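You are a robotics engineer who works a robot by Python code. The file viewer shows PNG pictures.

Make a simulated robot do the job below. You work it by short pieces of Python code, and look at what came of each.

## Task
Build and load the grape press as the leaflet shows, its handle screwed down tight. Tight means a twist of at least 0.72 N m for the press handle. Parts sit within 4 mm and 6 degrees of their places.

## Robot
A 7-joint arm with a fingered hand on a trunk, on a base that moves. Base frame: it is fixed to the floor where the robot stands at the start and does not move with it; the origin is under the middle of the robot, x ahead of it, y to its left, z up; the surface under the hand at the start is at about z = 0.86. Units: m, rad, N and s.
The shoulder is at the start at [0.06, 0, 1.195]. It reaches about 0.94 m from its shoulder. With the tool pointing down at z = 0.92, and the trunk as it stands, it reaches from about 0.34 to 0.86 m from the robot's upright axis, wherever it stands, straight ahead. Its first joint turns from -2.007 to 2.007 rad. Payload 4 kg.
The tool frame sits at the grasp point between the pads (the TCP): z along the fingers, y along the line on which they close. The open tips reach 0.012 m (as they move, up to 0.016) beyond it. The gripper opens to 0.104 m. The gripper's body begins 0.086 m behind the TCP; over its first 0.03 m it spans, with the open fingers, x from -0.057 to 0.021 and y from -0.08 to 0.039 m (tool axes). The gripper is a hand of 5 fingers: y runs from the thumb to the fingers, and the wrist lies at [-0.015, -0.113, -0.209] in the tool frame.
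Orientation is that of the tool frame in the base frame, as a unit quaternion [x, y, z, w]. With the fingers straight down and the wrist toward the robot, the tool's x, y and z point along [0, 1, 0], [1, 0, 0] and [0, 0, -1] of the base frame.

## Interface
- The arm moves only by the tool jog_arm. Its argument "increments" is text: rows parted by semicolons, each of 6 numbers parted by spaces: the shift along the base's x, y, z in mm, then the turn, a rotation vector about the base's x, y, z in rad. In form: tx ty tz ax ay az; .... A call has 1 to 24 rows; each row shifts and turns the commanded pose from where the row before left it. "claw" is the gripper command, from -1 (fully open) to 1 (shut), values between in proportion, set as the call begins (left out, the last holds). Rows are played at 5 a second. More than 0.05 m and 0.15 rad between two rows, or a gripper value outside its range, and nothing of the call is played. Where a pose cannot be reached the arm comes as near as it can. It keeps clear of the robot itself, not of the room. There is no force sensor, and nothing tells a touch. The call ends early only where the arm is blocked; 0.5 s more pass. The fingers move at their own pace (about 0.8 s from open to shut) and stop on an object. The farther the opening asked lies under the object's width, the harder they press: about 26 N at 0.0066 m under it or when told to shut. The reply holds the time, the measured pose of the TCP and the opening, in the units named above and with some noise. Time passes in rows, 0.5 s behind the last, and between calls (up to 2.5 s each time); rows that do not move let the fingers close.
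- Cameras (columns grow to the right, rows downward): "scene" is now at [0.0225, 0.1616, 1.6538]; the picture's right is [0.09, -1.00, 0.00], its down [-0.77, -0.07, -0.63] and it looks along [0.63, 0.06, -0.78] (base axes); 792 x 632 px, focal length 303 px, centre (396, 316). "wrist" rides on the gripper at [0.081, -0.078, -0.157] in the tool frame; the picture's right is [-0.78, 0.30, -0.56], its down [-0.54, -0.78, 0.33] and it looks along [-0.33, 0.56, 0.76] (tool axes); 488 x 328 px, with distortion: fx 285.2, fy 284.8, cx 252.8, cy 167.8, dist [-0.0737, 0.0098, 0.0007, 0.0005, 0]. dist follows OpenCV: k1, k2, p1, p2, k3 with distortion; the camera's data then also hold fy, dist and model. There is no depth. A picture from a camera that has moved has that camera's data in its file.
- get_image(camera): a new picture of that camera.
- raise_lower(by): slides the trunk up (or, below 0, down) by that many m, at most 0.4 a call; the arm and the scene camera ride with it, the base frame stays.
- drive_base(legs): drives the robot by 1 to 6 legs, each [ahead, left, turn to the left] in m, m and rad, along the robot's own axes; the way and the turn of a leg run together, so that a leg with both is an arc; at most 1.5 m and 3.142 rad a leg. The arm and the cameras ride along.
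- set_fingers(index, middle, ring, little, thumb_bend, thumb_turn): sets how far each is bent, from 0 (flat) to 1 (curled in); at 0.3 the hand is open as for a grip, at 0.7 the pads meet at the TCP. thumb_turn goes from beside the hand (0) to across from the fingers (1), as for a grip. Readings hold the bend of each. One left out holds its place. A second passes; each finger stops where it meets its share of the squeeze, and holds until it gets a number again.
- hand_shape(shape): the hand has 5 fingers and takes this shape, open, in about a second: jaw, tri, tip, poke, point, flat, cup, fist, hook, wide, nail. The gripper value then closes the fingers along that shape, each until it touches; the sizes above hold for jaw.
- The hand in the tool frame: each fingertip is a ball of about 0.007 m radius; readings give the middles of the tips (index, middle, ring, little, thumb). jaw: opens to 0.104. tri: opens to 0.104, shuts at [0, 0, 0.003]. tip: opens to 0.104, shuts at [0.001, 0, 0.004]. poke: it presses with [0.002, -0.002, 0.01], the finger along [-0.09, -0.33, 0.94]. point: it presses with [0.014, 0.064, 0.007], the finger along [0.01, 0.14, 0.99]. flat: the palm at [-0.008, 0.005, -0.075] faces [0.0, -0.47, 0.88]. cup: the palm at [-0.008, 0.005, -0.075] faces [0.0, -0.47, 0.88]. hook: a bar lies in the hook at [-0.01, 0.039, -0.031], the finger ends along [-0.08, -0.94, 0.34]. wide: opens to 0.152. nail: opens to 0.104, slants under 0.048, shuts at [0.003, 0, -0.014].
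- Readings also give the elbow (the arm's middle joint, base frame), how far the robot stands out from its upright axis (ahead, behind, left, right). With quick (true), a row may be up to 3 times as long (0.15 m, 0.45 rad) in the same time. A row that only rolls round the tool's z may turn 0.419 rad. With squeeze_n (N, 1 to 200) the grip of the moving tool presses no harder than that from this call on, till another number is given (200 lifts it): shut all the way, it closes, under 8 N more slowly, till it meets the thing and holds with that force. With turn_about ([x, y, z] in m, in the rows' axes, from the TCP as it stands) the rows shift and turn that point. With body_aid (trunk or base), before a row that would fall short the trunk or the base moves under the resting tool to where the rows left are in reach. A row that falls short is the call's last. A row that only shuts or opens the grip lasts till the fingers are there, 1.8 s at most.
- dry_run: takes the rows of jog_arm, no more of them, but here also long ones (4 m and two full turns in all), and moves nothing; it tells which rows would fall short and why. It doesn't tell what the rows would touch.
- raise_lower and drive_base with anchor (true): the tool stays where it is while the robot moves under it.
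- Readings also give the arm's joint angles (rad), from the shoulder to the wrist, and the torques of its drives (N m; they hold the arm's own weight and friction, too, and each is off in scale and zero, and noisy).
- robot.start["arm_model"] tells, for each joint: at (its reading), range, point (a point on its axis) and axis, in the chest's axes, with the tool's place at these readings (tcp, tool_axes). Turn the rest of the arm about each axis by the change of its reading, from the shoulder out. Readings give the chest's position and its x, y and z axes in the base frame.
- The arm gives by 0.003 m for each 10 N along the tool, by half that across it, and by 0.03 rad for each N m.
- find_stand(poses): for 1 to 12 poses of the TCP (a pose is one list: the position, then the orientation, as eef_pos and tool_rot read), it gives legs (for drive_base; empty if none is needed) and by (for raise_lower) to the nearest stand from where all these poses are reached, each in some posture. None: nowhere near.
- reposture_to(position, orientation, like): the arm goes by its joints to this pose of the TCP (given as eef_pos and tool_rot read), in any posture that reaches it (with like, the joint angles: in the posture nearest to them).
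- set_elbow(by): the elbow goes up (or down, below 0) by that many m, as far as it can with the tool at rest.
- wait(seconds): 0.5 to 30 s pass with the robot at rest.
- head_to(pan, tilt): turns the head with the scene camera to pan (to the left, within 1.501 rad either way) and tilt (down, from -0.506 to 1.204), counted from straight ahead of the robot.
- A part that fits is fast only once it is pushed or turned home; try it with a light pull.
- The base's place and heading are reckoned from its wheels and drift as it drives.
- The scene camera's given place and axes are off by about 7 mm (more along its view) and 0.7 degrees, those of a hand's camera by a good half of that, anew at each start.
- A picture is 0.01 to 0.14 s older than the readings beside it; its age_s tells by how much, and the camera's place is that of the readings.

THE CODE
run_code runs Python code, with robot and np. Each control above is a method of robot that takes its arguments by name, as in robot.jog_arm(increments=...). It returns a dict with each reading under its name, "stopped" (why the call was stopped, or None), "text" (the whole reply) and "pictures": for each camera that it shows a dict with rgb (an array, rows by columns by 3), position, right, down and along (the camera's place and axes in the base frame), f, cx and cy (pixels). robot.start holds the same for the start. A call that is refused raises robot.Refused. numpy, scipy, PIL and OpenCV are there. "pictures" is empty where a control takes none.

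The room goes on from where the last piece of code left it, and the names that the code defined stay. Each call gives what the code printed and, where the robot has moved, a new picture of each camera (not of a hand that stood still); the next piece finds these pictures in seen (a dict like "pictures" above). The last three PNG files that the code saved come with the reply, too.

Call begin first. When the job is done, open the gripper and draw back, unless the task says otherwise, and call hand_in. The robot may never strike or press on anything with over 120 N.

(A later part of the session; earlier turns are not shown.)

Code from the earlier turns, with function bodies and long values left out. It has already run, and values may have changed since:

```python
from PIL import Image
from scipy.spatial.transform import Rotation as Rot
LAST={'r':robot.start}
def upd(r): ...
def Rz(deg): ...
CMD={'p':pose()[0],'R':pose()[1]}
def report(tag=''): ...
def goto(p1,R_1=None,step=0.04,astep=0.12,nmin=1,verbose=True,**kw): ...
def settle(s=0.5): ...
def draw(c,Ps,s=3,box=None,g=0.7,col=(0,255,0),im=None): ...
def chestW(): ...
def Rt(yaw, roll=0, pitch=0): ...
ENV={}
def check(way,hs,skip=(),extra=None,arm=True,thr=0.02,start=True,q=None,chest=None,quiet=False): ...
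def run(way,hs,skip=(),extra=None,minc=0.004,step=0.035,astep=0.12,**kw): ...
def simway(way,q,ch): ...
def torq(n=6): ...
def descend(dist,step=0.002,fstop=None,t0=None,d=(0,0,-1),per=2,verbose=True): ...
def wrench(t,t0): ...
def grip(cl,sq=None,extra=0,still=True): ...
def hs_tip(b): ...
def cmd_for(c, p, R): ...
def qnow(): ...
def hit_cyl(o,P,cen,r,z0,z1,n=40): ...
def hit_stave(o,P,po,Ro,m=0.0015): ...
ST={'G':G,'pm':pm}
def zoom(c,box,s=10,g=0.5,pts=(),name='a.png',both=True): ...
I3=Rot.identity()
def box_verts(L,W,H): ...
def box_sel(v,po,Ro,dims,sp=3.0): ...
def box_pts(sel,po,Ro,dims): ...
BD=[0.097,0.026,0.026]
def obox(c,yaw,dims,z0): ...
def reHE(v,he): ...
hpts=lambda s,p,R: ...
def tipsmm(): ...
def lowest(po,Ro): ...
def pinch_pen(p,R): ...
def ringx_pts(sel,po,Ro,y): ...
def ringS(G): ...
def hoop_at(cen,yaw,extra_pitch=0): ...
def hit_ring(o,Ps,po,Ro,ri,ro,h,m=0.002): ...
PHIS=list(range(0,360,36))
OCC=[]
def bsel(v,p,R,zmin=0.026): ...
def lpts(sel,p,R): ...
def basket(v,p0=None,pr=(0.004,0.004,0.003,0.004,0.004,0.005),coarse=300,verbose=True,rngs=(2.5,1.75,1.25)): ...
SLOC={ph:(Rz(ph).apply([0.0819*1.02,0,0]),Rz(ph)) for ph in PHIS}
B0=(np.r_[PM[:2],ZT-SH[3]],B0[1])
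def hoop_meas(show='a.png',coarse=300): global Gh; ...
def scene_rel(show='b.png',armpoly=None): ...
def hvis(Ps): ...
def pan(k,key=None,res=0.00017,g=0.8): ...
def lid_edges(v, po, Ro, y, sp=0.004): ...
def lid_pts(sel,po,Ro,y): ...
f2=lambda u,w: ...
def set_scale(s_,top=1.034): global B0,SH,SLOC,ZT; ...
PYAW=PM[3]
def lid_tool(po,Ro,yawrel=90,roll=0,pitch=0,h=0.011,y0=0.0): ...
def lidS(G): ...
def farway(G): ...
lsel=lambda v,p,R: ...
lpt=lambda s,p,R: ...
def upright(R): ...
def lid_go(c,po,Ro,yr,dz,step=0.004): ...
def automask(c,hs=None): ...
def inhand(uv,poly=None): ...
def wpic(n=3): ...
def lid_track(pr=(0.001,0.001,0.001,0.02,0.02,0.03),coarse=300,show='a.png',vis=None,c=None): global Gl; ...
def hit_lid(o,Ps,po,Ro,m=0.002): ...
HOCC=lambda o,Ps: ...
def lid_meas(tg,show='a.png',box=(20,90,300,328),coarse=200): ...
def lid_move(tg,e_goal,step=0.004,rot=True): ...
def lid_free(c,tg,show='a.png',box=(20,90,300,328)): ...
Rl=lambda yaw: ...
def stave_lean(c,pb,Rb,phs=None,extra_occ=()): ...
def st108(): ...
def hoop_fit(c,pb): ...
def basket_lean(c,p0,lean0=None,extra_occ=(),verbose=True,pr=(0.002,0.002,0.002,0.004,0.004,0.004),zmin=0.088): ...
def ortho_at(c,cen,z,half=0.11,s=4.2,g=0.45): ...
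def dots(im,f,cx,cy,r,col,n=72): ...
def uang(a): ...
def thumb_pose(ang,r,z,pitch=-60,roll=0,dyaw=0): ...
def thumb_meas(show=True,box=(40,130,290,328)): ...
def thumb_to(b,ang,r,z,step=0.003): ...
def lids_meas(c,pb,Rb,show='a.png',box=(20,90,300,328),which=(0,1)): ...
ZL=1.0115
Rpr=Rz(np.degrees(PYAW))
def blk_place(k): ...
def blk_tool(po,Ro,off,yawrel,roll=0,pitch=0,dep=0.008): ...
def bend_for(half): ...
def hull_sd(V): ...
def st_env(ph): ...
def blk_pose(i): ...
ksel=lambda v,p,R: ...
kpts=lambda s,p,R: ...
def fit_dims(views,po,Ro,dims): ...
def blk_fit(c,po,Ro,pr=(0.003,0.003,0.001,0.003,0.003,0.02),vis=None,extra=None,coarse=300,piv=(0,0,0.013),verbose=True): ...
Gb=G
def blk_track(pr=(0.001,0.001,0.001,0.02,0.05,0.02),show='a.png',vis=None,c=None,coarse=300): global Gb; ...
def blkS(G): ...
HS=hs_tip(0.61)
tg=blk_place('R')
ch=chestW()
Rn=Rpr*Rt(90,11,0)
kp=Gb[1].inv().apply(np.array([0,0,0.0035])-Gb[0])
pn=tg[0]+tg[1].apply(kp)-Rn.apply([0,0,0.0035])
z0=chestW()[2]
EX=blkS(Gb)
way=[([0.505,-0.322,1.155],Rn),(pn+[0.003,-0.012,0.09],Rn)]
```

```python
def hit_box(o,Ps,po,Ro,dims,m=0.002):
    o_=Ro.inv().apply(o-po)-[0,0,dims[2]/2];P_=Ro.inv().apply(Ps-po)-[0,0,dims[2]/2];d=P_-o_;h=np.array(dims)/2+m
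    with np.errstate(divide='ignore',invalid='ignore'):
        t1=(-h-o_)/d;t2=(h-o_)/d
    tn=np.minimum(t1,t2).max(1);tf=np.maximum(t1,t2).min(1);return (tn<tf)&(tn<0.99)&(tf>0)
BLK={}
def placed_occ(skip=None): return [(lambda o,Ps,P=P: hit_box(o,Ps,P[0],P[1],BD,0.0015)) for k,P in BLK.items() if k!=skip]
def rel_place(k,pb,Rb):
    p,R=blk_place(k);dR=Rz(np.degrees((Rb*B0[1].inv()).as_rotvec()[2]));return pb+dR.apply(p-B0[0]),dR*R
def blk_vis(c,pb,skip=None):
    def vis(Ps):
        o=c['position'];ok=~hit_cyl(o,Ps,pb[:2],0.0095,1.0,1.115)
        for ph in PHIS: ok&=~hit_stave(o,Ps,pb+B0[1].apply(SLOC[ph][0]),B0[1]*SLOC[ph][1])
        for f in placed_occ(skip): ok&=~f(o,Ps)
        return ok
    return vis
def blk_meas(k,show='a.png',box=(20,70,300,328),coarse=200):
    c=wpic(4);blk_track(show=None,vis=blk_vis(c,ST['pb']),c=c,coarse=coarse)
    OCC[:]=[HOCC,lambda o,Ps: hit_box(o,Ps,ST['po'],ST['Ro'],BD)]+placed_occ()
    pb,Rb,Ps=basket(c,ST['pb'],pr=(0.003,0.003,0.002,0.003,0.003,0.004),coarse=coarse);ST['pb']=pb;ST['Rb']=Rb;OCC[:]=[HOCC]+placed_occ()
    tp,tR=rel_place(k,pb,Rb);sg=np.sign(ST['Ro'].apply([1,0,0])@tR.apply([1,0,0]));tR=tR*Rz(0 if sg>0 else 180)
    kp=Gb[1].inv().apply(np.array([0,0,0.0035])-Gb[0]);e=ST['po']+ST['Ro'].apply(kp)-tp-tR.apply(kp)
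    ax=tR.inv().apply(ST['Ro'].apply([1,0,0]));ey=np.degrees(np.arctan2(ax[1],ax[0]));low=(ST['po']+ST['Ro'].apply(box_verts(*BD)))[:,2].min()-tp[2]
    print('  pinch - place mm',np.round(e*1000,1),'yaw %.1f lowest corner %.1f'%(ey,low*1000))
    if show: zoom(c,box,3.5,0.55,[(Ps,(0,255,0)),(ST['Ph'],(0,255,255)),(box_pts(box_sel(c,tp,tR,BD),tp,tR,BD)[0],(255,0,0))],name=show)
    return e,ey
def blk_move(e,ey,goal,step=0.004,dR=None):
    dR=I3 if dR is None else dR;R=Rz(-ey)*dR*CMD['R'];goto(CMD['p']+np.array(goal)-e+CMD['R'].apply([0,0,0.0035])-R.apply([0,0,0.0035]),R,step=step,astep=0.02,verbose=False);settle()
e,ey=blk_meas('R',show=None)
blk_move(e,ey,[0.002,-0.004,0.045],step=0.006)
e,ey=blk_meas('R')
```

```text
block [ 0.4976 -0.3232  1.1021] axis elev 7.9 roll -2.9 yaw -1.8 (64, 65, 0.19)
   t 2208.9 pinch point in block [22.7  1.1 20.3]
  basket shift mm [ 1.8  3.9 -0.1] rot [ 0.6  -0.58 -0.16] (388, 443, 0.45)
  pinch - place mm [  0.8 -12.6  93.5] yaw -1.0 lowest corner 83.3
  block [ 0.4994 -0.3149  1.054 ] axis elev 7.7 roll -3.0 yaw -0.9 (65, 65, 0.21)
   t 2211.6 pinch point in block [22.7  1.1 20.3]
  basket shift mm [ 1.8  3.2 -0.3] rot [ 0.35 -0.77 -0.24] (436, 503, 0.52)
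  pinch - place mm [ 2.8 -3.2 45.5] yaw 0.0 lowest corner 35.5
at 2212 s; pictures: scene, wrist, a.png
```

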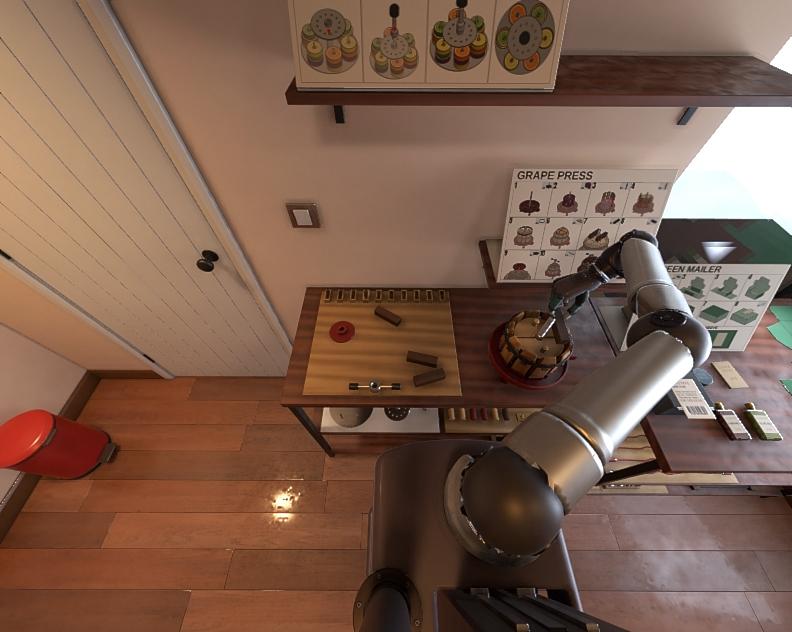

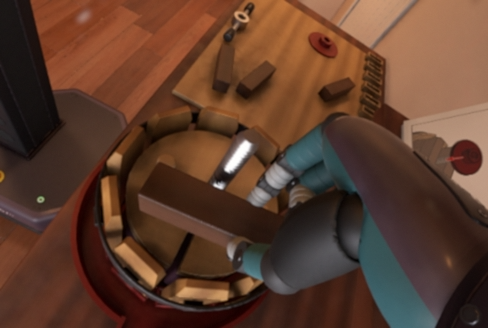

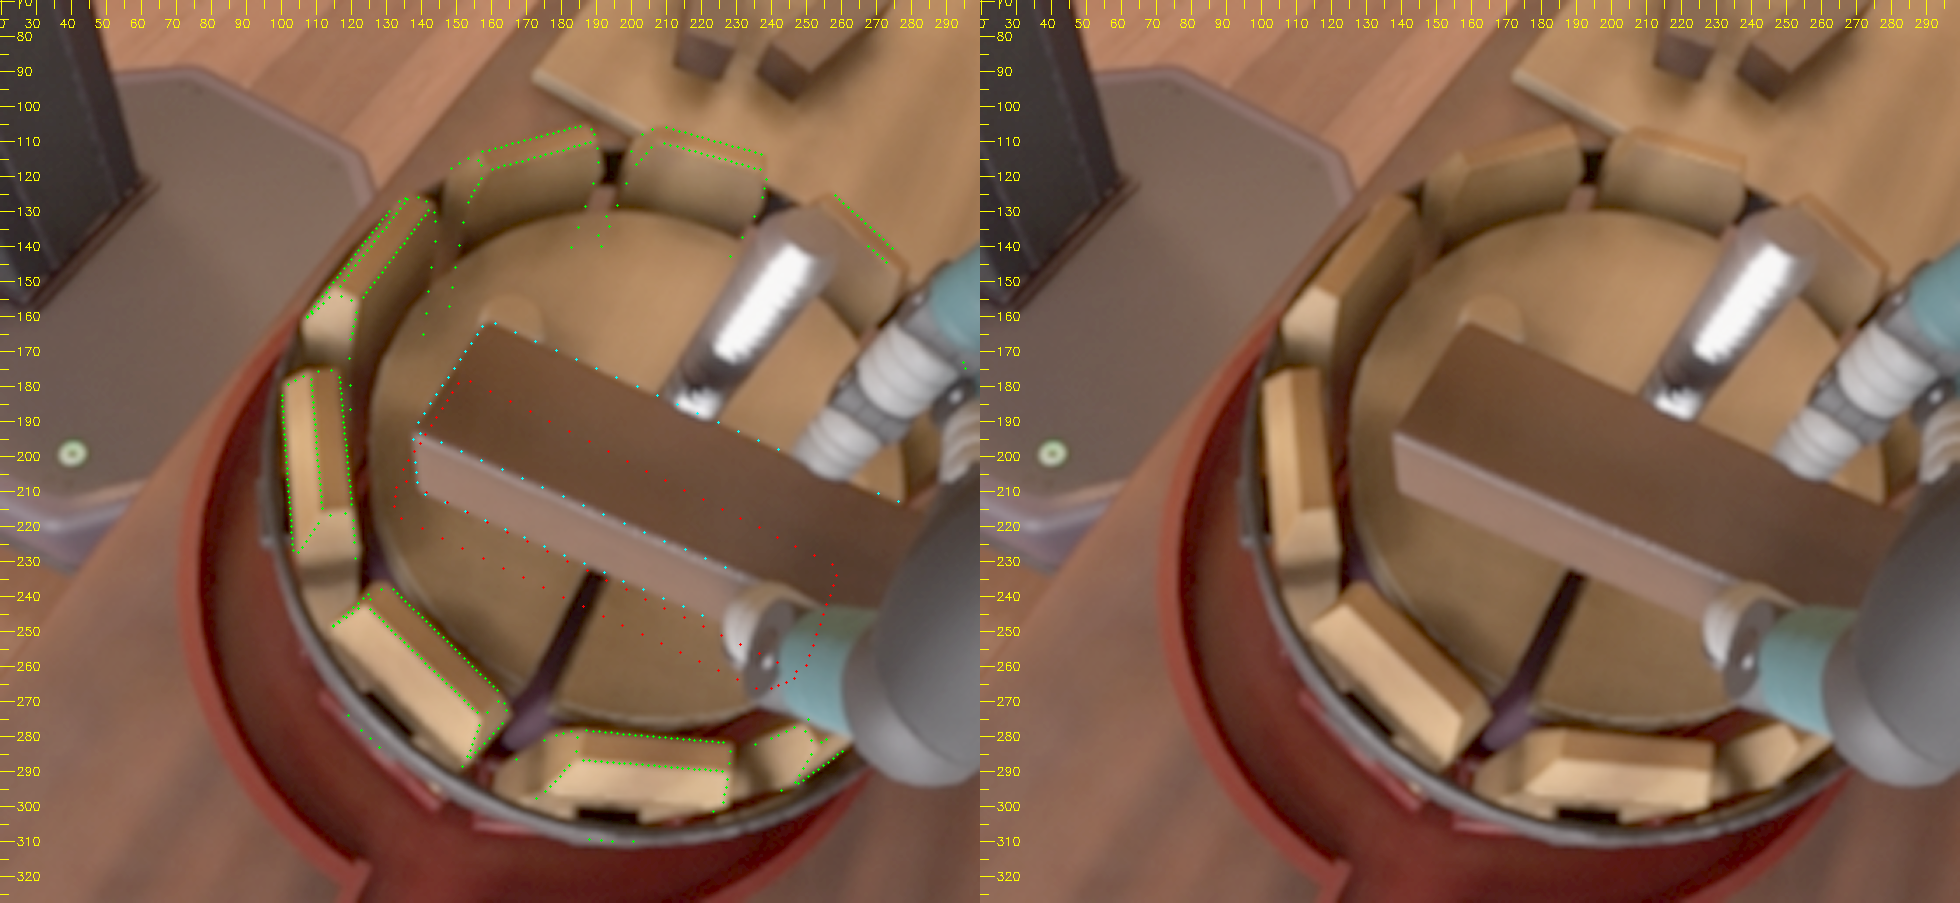

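```python
blk_move(e,ey,[0.0005,-0.0005,0.016],step=0.004,dR=Rot.from_rotvec([0,np.radians(2),0]))
e,ey=blk_meas('R',show=None)
blk_move(e,ey,[0.0,-0.0002,0.012],step=0.002)
t0=torq(3)
o=descend(0.014,0.001,2.5,t0,per=1);settle()
e,ey=blk_meas('R')
```

```text
block [ 0.4974 -0.3127  1.0244] axis elev 6.4 roll -3.2 yaw -0.8 (65, 66, 0.17)
   t 2214.2 pinch point in block [22.7  1.1 20. ]
  basket shift mm [ 2.2  3.7 -0.9] rot [ 0.17 -0.49 -0.36] (469, 519, 0.56)
  pinch - place mm [ 1.  -1.4 16.2] yaw 0.2 lowest corner 7.7
descent (mm,F,dz): [(1.0, 0.8, np.float64(4.6)), (2.0, 0.1, np.float64(4.5)), (3.0, 0.3, np.float64(5.8)), (4.0, 0.3, np.float64(4.6)), (5.0, 1.1, np.float64(4.3)), (6.0, 0.9, np.float64(3.3)), (7.0, 0.3, np.float64(4.8)), (8.0, 1.7, np.float64(5.4)), (9.0, 3.3, np.float64(5.5))]
  block [ 0.4939 -0.3108  1.0149] axis elev 2.6 roll -3.2 yaw -1.4 (66, 67, 0.21)
   t 2221.7 pinch point in block [23.1  1.1 19.1]
  basket shift mm [ 2.6  3.3 -0.5] rot [ 0.08 -0.69 -0.34] (491, 561, 0.53)
  pinch - place mm [-1.4  0.5  4.9] yaw -0.4 lowest corner 0.9
at 2222 s; pictures: scene, wrist, a.png
```

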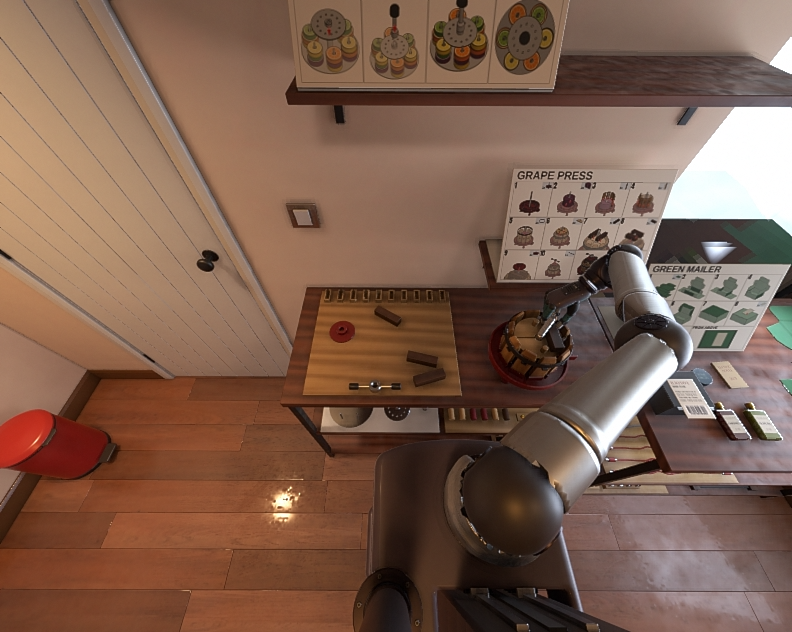

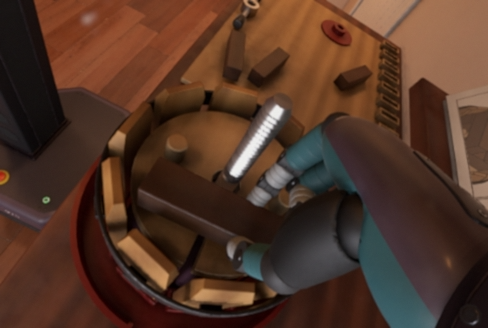

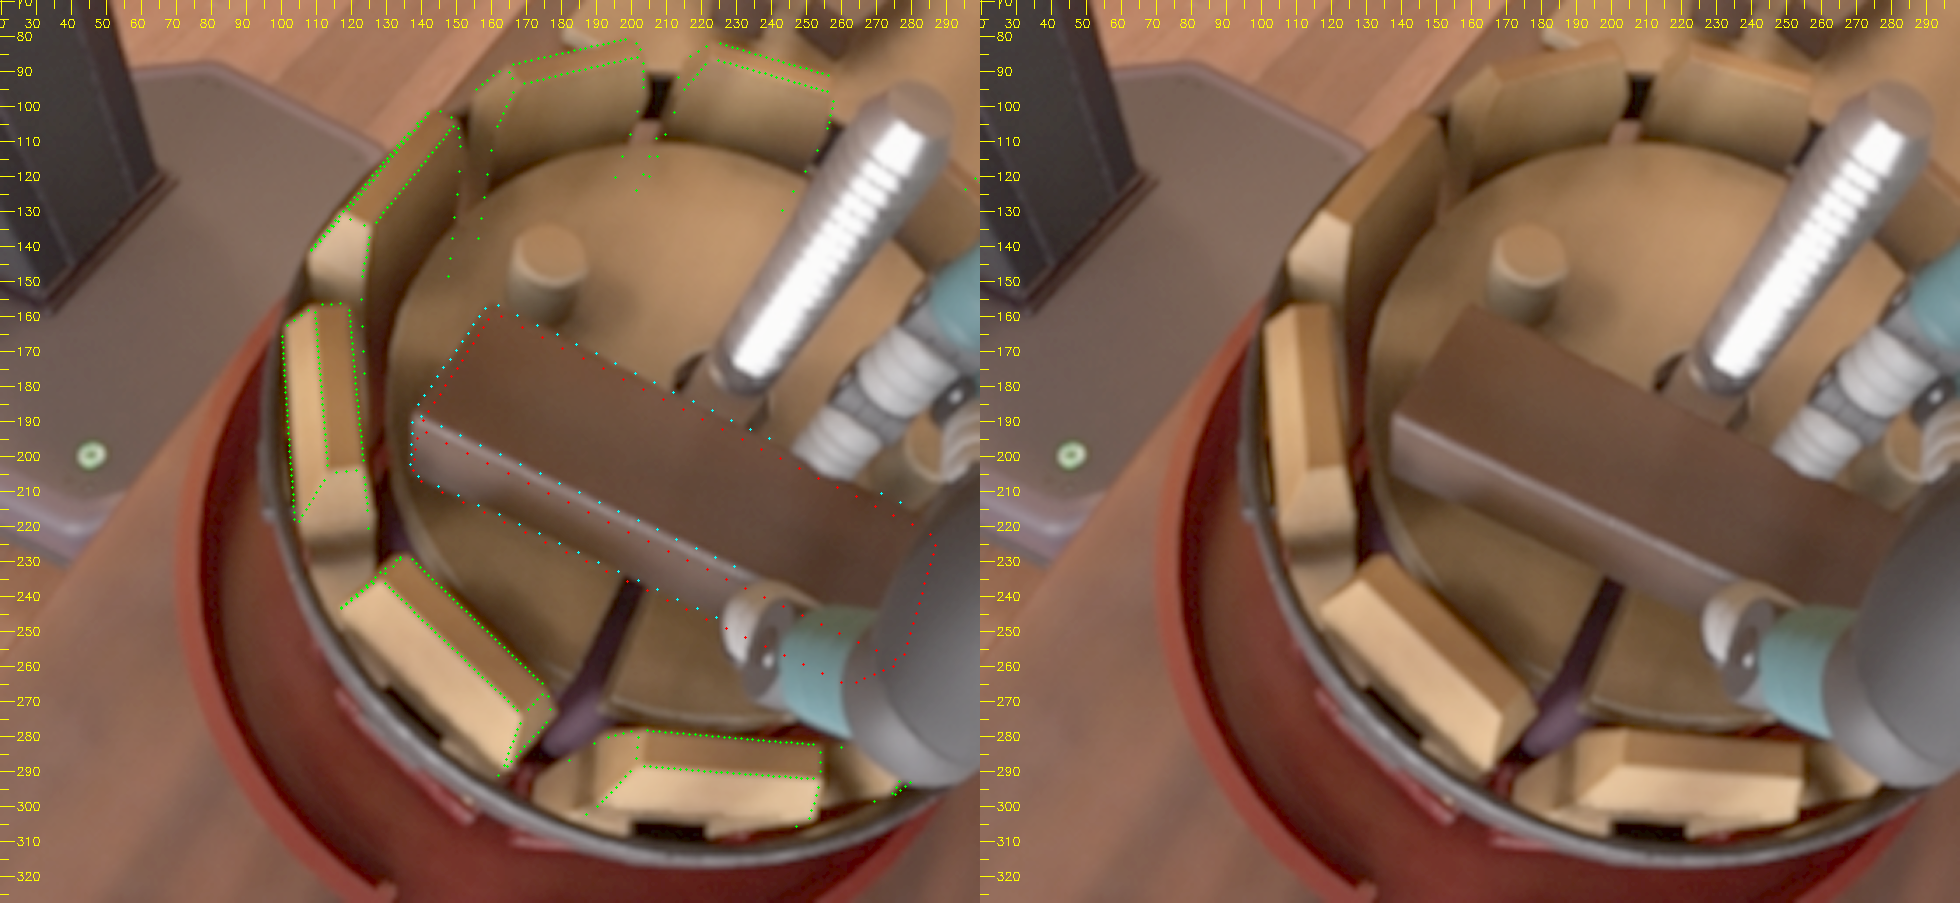

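```python
print(wrench(torq(2),t0))
goto(CMD['p']+[0.001,0,0],verbose=False)
o=descend(0.005,0.001,5,t0,per=1);settle();print(wrench(torq(2),t0))
e,ey=blk_meas('R')
```

```text
[-1.2878  0.5302  3.8072]
descent (mm,F,dz): [(1.0, 6.0, np.float64(6.2))]
[-3.3985  0.7057  6.4335]
  block [ 0.4924 -0.3113  1.0161] axis elev 1.8 roll -2.9 yaw -1.3 (66, 67, 0.27)
   t 2225.1 pinch point in block [23.2  1.1 18.8]
  basket shift mm [0.4 3.  0.7] rot [ 0.17 -0.62 -0.27] (497, 573, 0.54)
  pinch - place mm [-0.5  0.2  4.6] yaw -0.4 lowest corner 1.7
at 2225 s; pictures: scene, wrist, a.png
```

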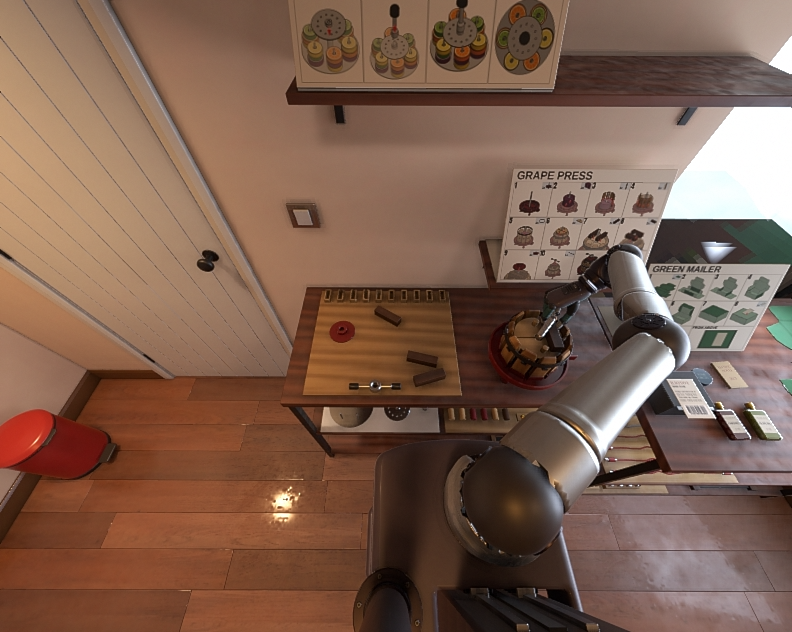

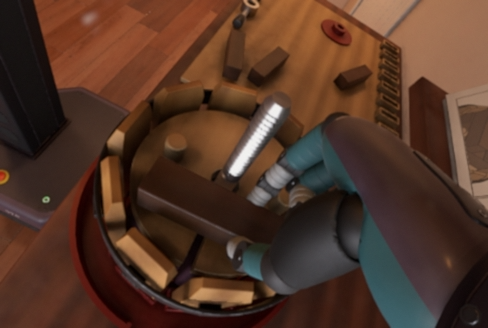

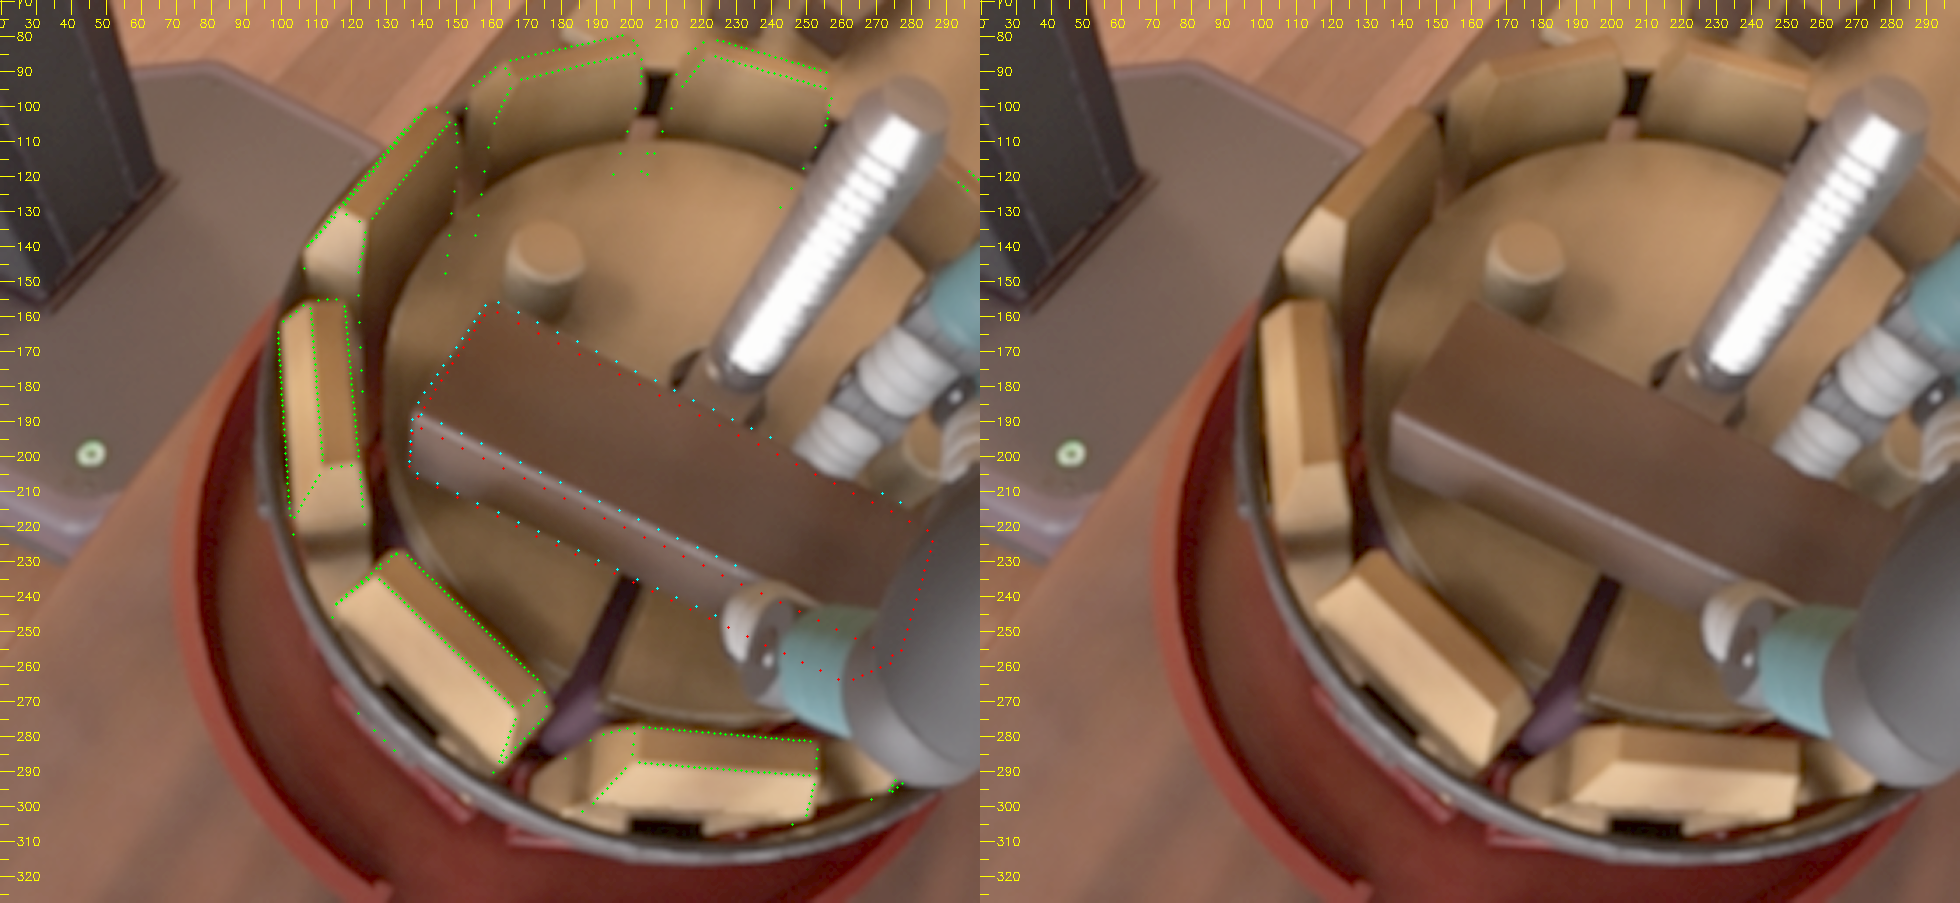

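```python
goto(CMD['p']+[-0.0008,0,0.0018],verbose=False);settle();print(wrench(torq(2),t0))
grip(0.42)
goto(CMD['p']+[0.001,0,0.025],step=0.003,verbose=False)
goto(CMD['p']+[0.002,-0.006,0.045],step=0.006,verbose=False);settle()
def blk_free(c,ks,show='a.png',box=(20,70,300,328),pz=0.001):
    OCC[:]=[HOCC]+placed_occ()
    pb,Rb,Ps=basket(c,ST['pb'],pr=(0.003,0.003,0.002,0.003,0.003,0.004),coarse=400);ST['pb']=pb;ST['Rb']=Rb;PS=[(Ps,(0,255,0))]
    for k in ks:
        tp,tR=rel_place(k,pb,Rb)
        po,Ro,P_=blk_fit(c,tp,tR,(0.003,0.003,pz,0.004,0.004,0.03),vis=blk_vis(c,pb,k),verbose=False,coarse=500)
        print('  block',k,'- place mm',np.round((po-tp)*1000,1),'deg',np.round(np.degrees((Ro*tR.inv()).as_rotvec()),1),len(P_));PS.append((P_,(0,255,255)))
        BLK[k]=(po-pb+B0[0],Ro)
    if show: zoom(c,box,3.5,0.55,PS,name=show)
BLK['R']=blk_place('R')
c=wpic(5);VR1=c;blk_free(c,['R']);print(c['position']-ST['pb'])
```

```text
[-0.6963  0.7344  3.1491]
grip w 0.0284 [0.58, 0.93, 0.95, 0.96, 0.59, 1.0] [[0.4, 21.6, 4.4], [-9.5, -3.9, -46.5], [-24.8, -7.3, -56.5], [-36.1, -8.4, -62.0], [0.4, -23.0, 2.7]]
  basket shift mm [ 0.9  2.8 -0.5] rot [ 0.45 -0.55 -0.15] (383, 449, 0.46)
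  block R - place mm [-1.5  2.6 -0.3] deg [-0.1  0.   0.4] 63
[-0.0182 -0.118   0.3656]
at 2235 s; pictures: scene, wrist, a.png
```

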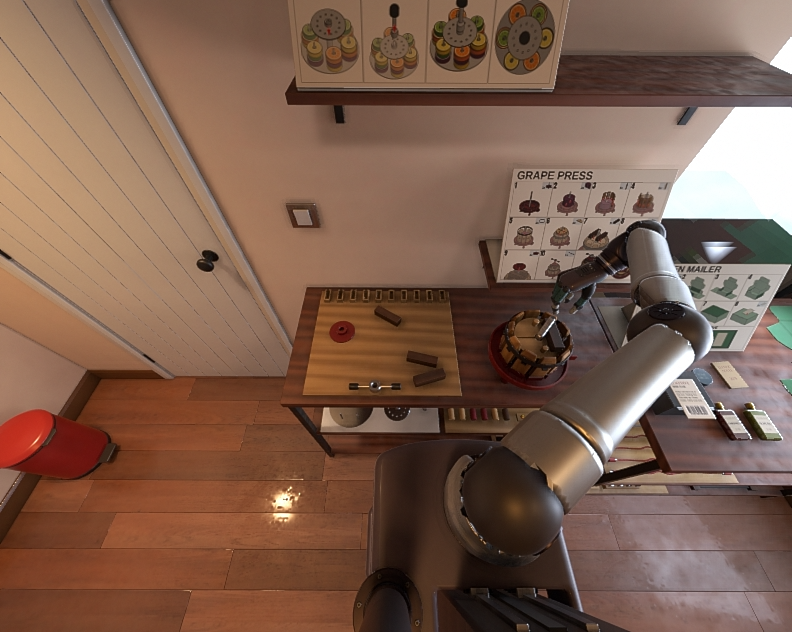

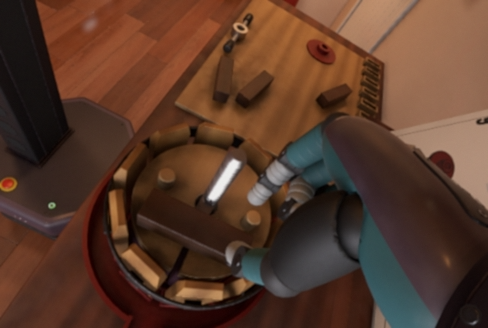

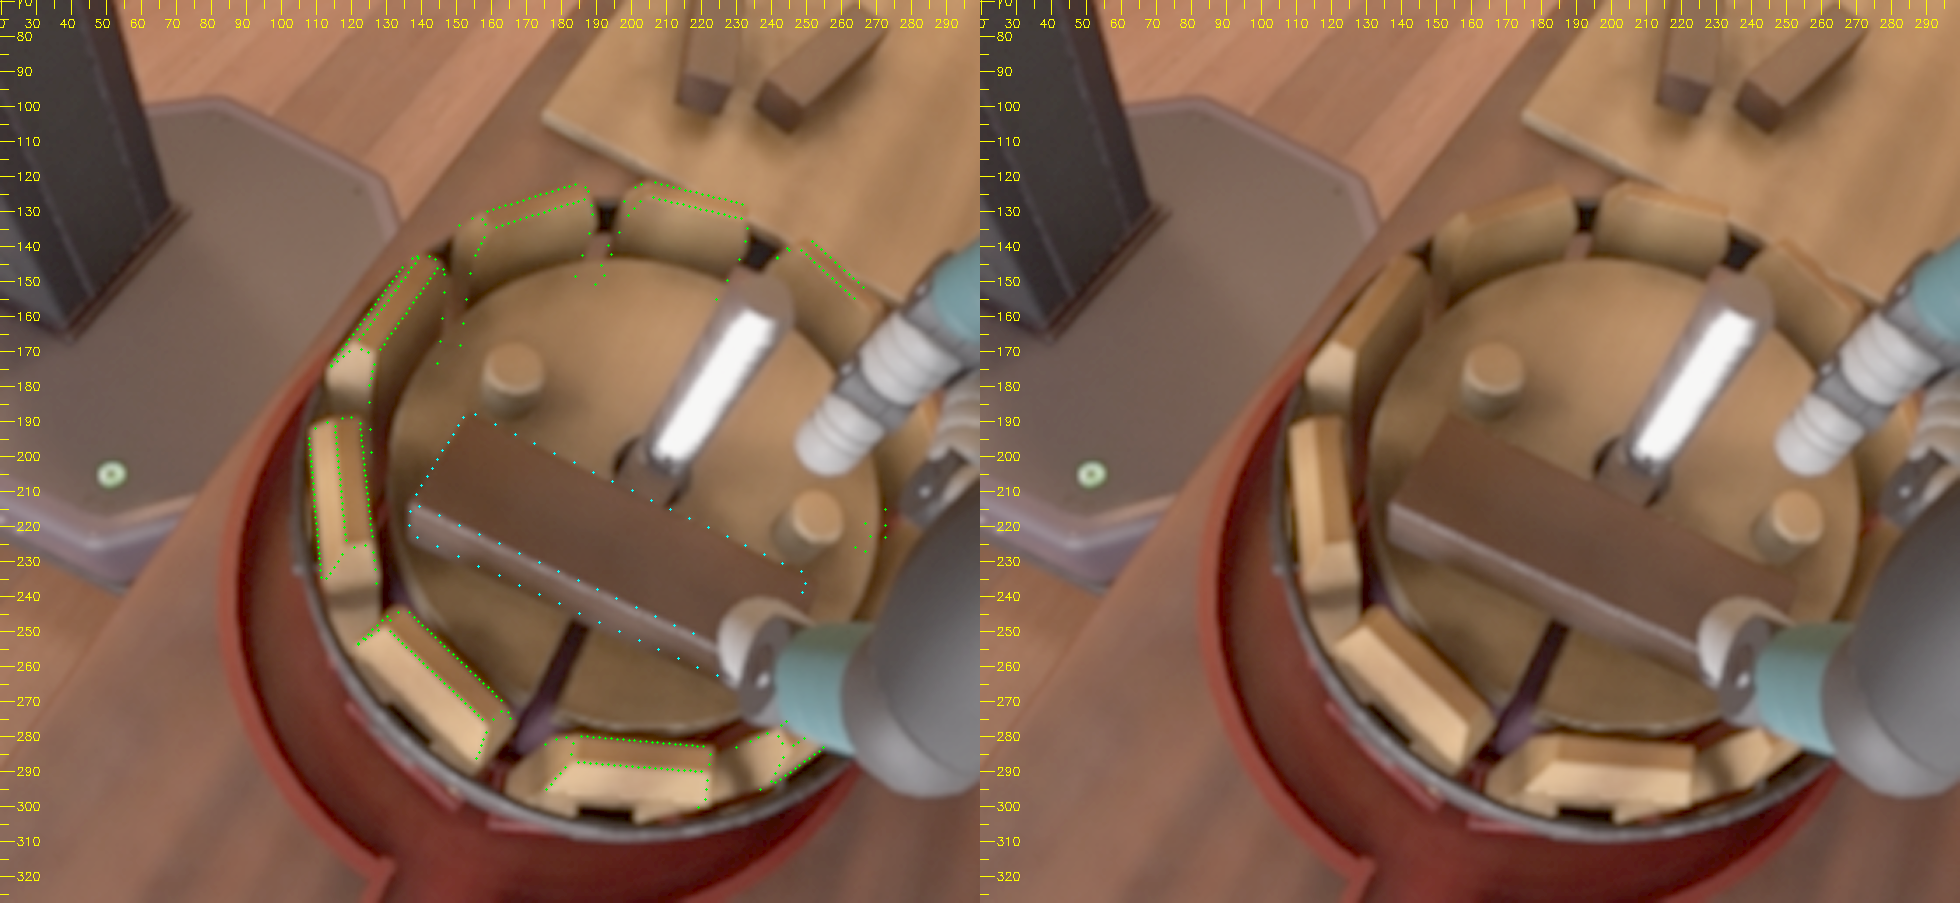

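```python
HS=hs_tip(0.58);pBack=CMD['p'].copy();RBack=CMD['R']
ENV['bR']=obox(BLK['R'][0][:2],PYAW,BD,ZL)
run([(CMD['p']+[-0.002,-0.004,0.035],CMD['R']),([0.515,-0.25,1.14],Rpr*Rt(90,6,3))],HS,minc=0.006,step=0.01,astep=0.04);settle()
c=wpic(6);VR2=c;blk_free(c,['R']);print(c['position']-ST['pb'])
L_=lids_meas(c,ST['pb'],ST['Rb'],show=None)
tp,tR=rel_place('R',ST['pb'],ST['Rb']);x=fit_dims([c],BLK['R'][0]+ST['pb']-B0[0],BLK['R'][1],BD);print(x[:3]-tp)
```

```text
clearance: {'rod': (11, 'index', 0)} ik err 0.0000 margin 0.11 minq6 1.51 q [ 1.05  1.19  0.93  1.06 -0.34  1.51 -1.85]
 cmd [ 0.515 -0.25   1.14 ] err mm [-1.8  1.1  6.3] deg [0.3 0.4 0.4] w 0.0284 q [ 1.09  1.25  1.08  1.06 -0.48  1.56 -1.78]
  basket shift mm [0.8 2.3 0.2] rot [ 0.38 -0.71 -0.41] (388, 709, 0.48)
  block R - place mm [-1.6  1.   1.5] deg [ 0.  -0.   0.7] 59
[-0.0429 -0.0422  0.4   ]
  lid near [-1.7 -0.7  2.9] at nominal height [-1.6 -0.3] [-0.   0.  -0.1] (85, 92, 0.19)
  lid far [-0.6 -1.2  3.1] at nominal height [ 0.1 -0.8] [-0.   0.   1.7] (59, 78, 0.21)
[ 0.4911 -0.3103  1.0132 -0.0102  0.0968  0.0275  0.0253] 0.46
[-0.0016  0.0011  0.0016]
at 2238 s; pictures: scene, wrist, a.png
```

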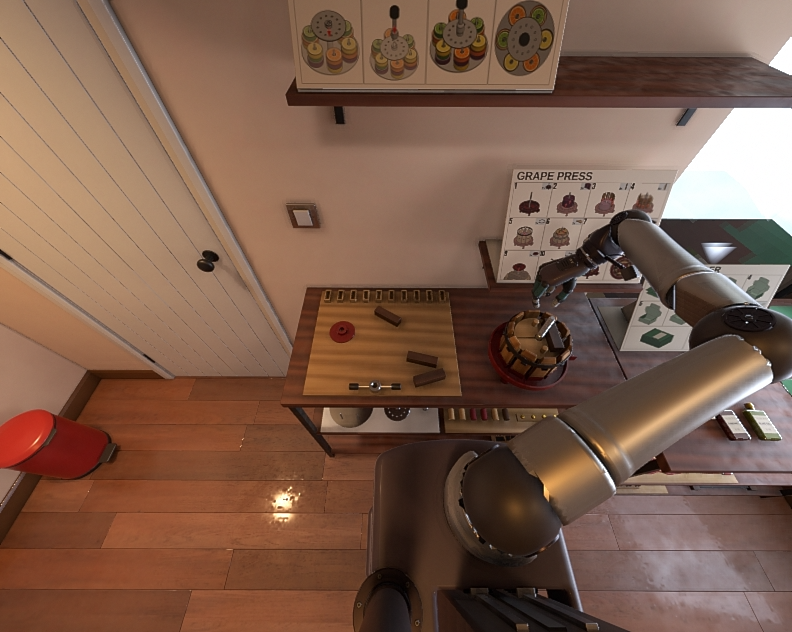

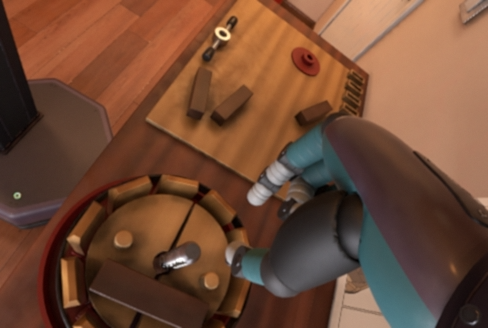

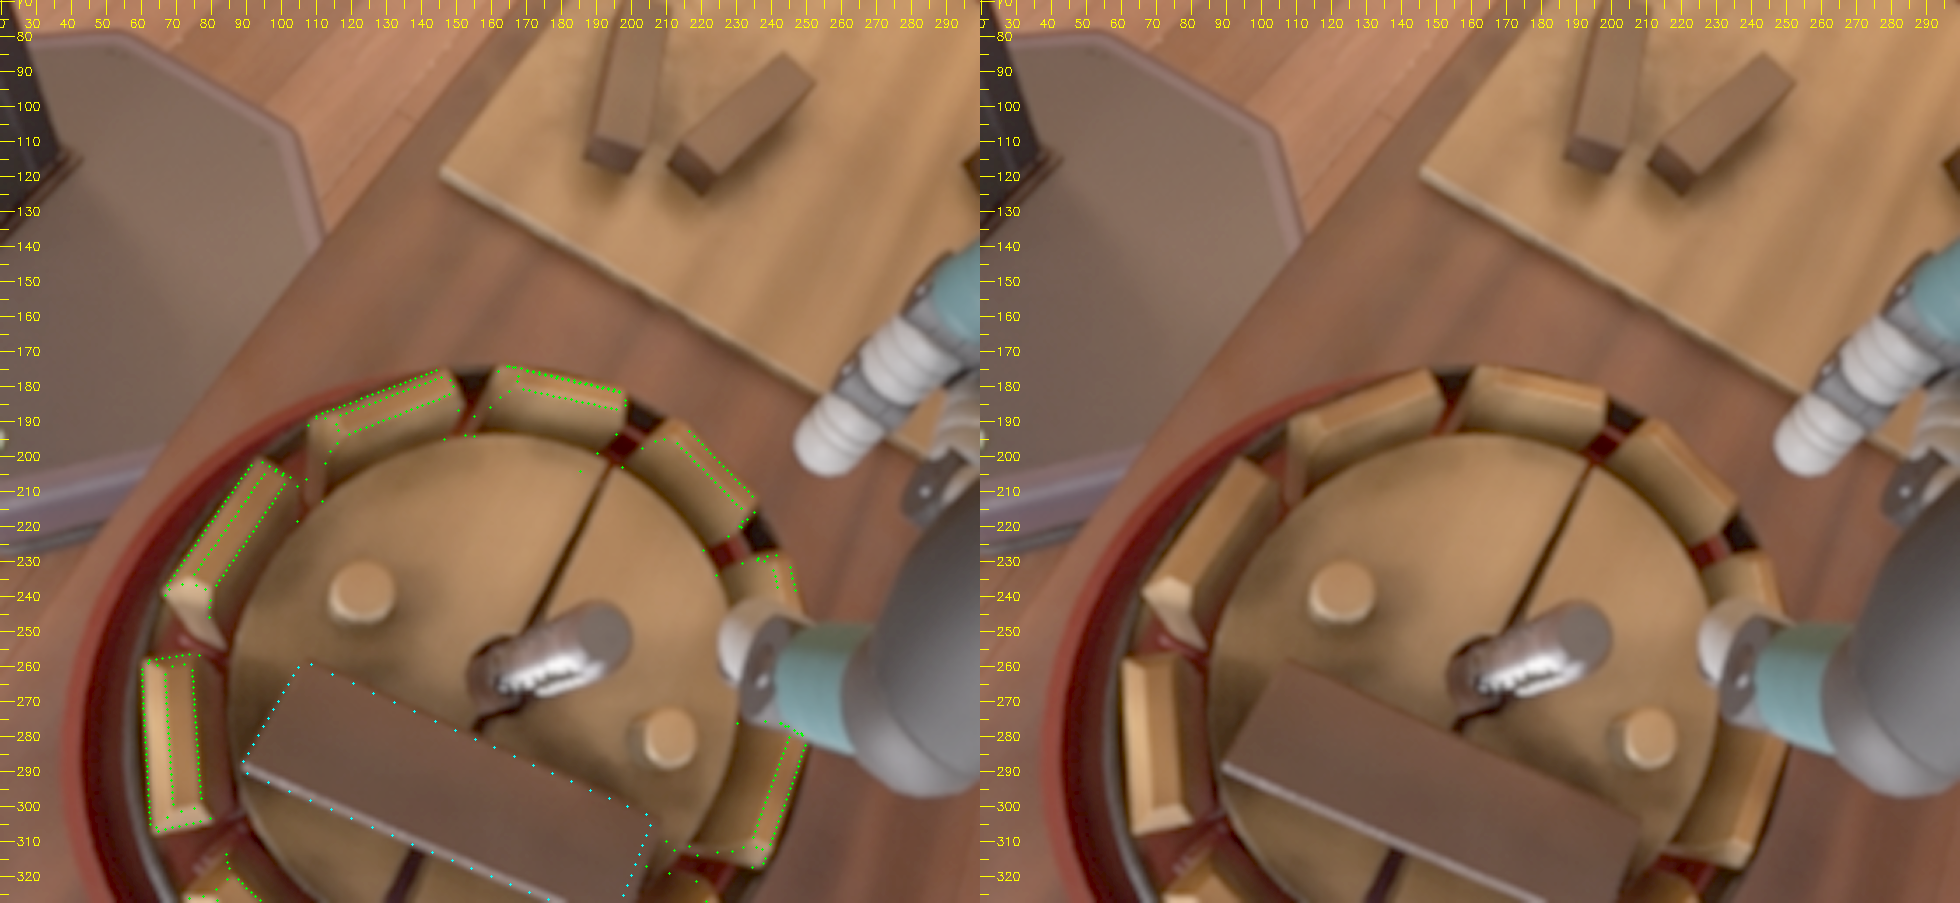

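```python
run([([0.515,-0.15,1.15],Rpr*Rt(90,4,0)),([0.52,0.08,1.17],Rt(80,0,0))],HS,minc=0.015,step=0.025,astep=0.08)
z0=chestW()[2];upd(robot.raise_lower(by=-0.14));settle();print(chestW()[2]-z0)
CMD['p']=CMD['p']+[0,0,-0.14];report()
grip(0.05,200);HS=hs_tip(0.5)
pg,Rg=blk_tool(*blk_pose(3),-0.024,-90,11,0)
way=[([0.58,0.12,1.02],Rt(25,5)),(pg+[0,0,0.06],Rg)]
o,q=simway([(CMD['p'],CMD['R'])]+way+[(pg,Rg)],qnow(),chestW());print('\n'.join(o))
pn,Rn=blk_tool(*blk_place('L'),-0.024,-90,12,0)
o,q=simway([(pg,Rg),(pg+[0,0,0.1],Rg),([0.52,0.0,1.1],Rt(-65,11)),([0.465,-0.19,1.11],Rn),(pn+[0,0.006,0.06],Rn),(pn,Rn)],q,chestW());print('\n'.join(o))
check(way,HS,thr=0.05)
```

```text
clearance: {} ik err 0.0000 margin 0.47 minq6 0.75 q [ 0.82  0.93  1.09  1.72 -0.24  0.75 -1.25]
 cmd [0.52 0.08 1.17] err mm [-1.1  1.3  4.3] deg [0.2 0.3 0.1] w 0.0284 q [ 0.87  0.99  1.19  1.71 -0.35  0.8  -1.15]
-0.1382000000000001
 cmd [0.52 0.08 1.03] err mm [-0.8  0.2  4.5] deg [0.2 0.3 0.1] w 0.0284 q [ 0.87  0.99  1.19  1.71 -0.35  0.8  -1.16]
grip w 0.0473 [0.5, 0.93, 0.95, 0.96, 0.52, 1.0] [[-0.5, 32.0, 3.6], [-9.5, -3.9, -46.5], [-24.8, -7.3, -56.5], [-36.1, -8.4, -62.0], [-0.1, -31.3, 2.8]]
[0] amp 2.0 mg 0.84 q6min 0.19 e 0.000 q [ 0.36  0.65  0.58  1.81 -0.17  0.19 -0.23]
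[1] amp 2.6 mg 0.84 q6min 0.03 e 0.000 q [-0.86  0.99 -0.74  1.6   0.43  0.24  0.8 ]
[2] amp 1.2 mg 1.06 q6min 0.14 e 0.000 q [-0.82  1.11 -0.67  1.57  0.46  0.14  0.82]
[0] amp 1.2 mg 1.05 q6min 0.16 e 0.000 q [-0.89  0.92 -0.79  1.6   0.41  0.31  0.79]
[1] amp 0.9 mg 0.68 q6min 0.32 e 0.000 q [-1.24  0.73 -1.37  1.97  0.32  0.58  1.07]
[2] amp 0.8 mg 0.63 q6min 0.57 e 0.000 q [-0.87  0.72 -1.44  2.01  0.33  0.58  1.06]
[3] amp 2.1 mg 0.65 q6min 0.49 e 0.000 q [-0.65  0.71 -1.31  1.97  0.35  0.49  0.97]
[4] amp 1.5 mg 0.65 q6min 0.33 e 0.000 q [-0.52  0.78 -1.13  2.01  0.43  0.33  0.96]
clearance: {'b3': (47, 'index', 1)} ik err 0.0000 margin 0.84 minq6 0.03 q [-0.86  1.   -0.75  1.6   0.45  0.24  0.79]
at 2246 s; pictures: scene, wrist
```

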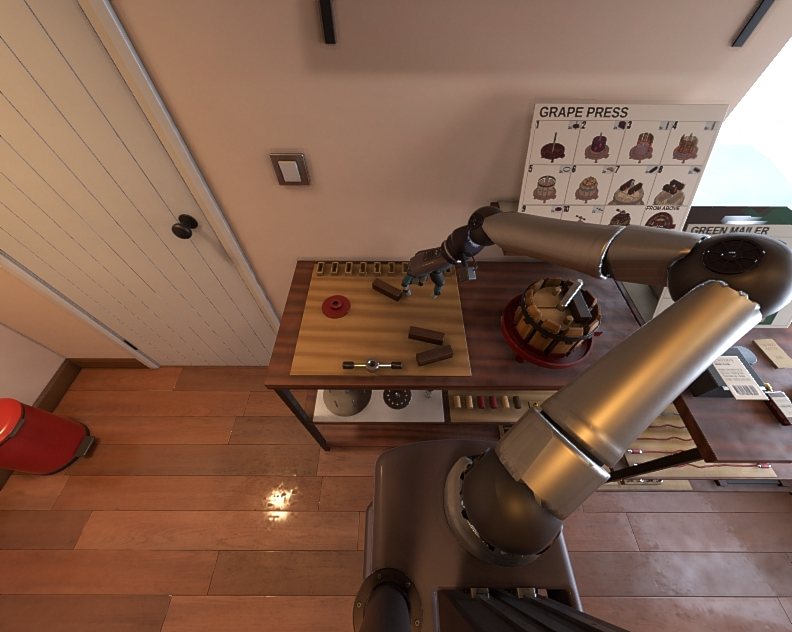

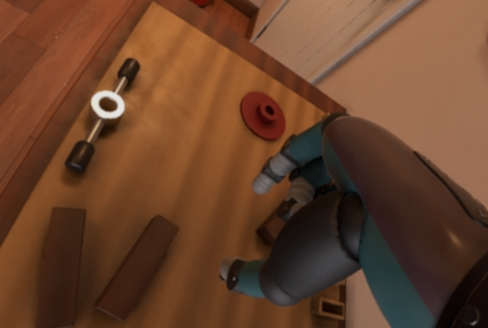

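```python
way=[([0.62,0.10,1.06],Rt(20,0,6)),([0.66,0.13,1.04],Rt(-25,5,4)),(pg+[0,0,0.05],Rg)]
o,q=simway([(CMD['p'],CMD['R'])]+way+[(pg,Rg)],qnow(),chestW());print('\n'.join(o))
run(way,HS,minc=0.02,step=0.025,astep=0.08);settle()
c=wpic(5)
po,Ro,Ps=blk_fit(c,*blk_pose(3),pr=(0.004,0.004,0.003,0.003,0.003,0.03),coarse=600)
pg,Rg=blk_tool(po,upright(Ro),-0.024,-90,11,0,0.009);pc,_=cmd_for(c,pg,Rg)
goto(pc+[0,0,0.018],Rg,step=0.008,astep=0.03,verbose=False);settle()
c=wpic(5);po,Ro,Ps=blk_fit(c,po,Ro)
Image.fromarray(draw(c,Ps,3,None,g=0.6)).save('a.png')
```

```text
[0] amp 1.6 mg 0.94 q6min 0.45 e 0.000 q [ 0.24  0.63  0.49  1.59 -0.34  0.46  0.  ]
[1] amp 1.7 mg 0.93 q6min 0.41 e 0.000 q [-0.4   0.71 -0.18  1.47 -0.41  0.51  1.06]
[2] amp 1.3 mg 1.04 q6min 0.22 e 0.000 q [-0.69  0.92 -0.49  1.59 -0.42  0.22  1.53]
[3] amp 1.6 mg 1.06 q6min 0.14 e 0.000 q [-0.72  1.05 -0.52  1.57 -0.4   0.14  1.59]
clearance: {} ik err 0.0000 margin 0.93 minq6 0.22 q [-0.71  0.93 -0.51  1.59 -0.36  0.22  1.48]
 cmd [0.644  0.1512 0.9436] err mm [-0.9 -2.7  5.2] deg [ 0.  -0.3  0.3] w 0.0473 q [-0.69  0.9  -0.49  1.61 -0.43  0.21  1.52]
  block [0.6601 0.1723 0.8736] axis elev -0.0 roll 0.1 yaw 56.0 (71, 73, 0.25)
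  block [0.6612 0.1716 0.8735] axis elev -0.1 roll 0.3 yaw 56.0 (75, 75, 0.23)
at 2256 s; pictures: scene, wrist, a.png
```

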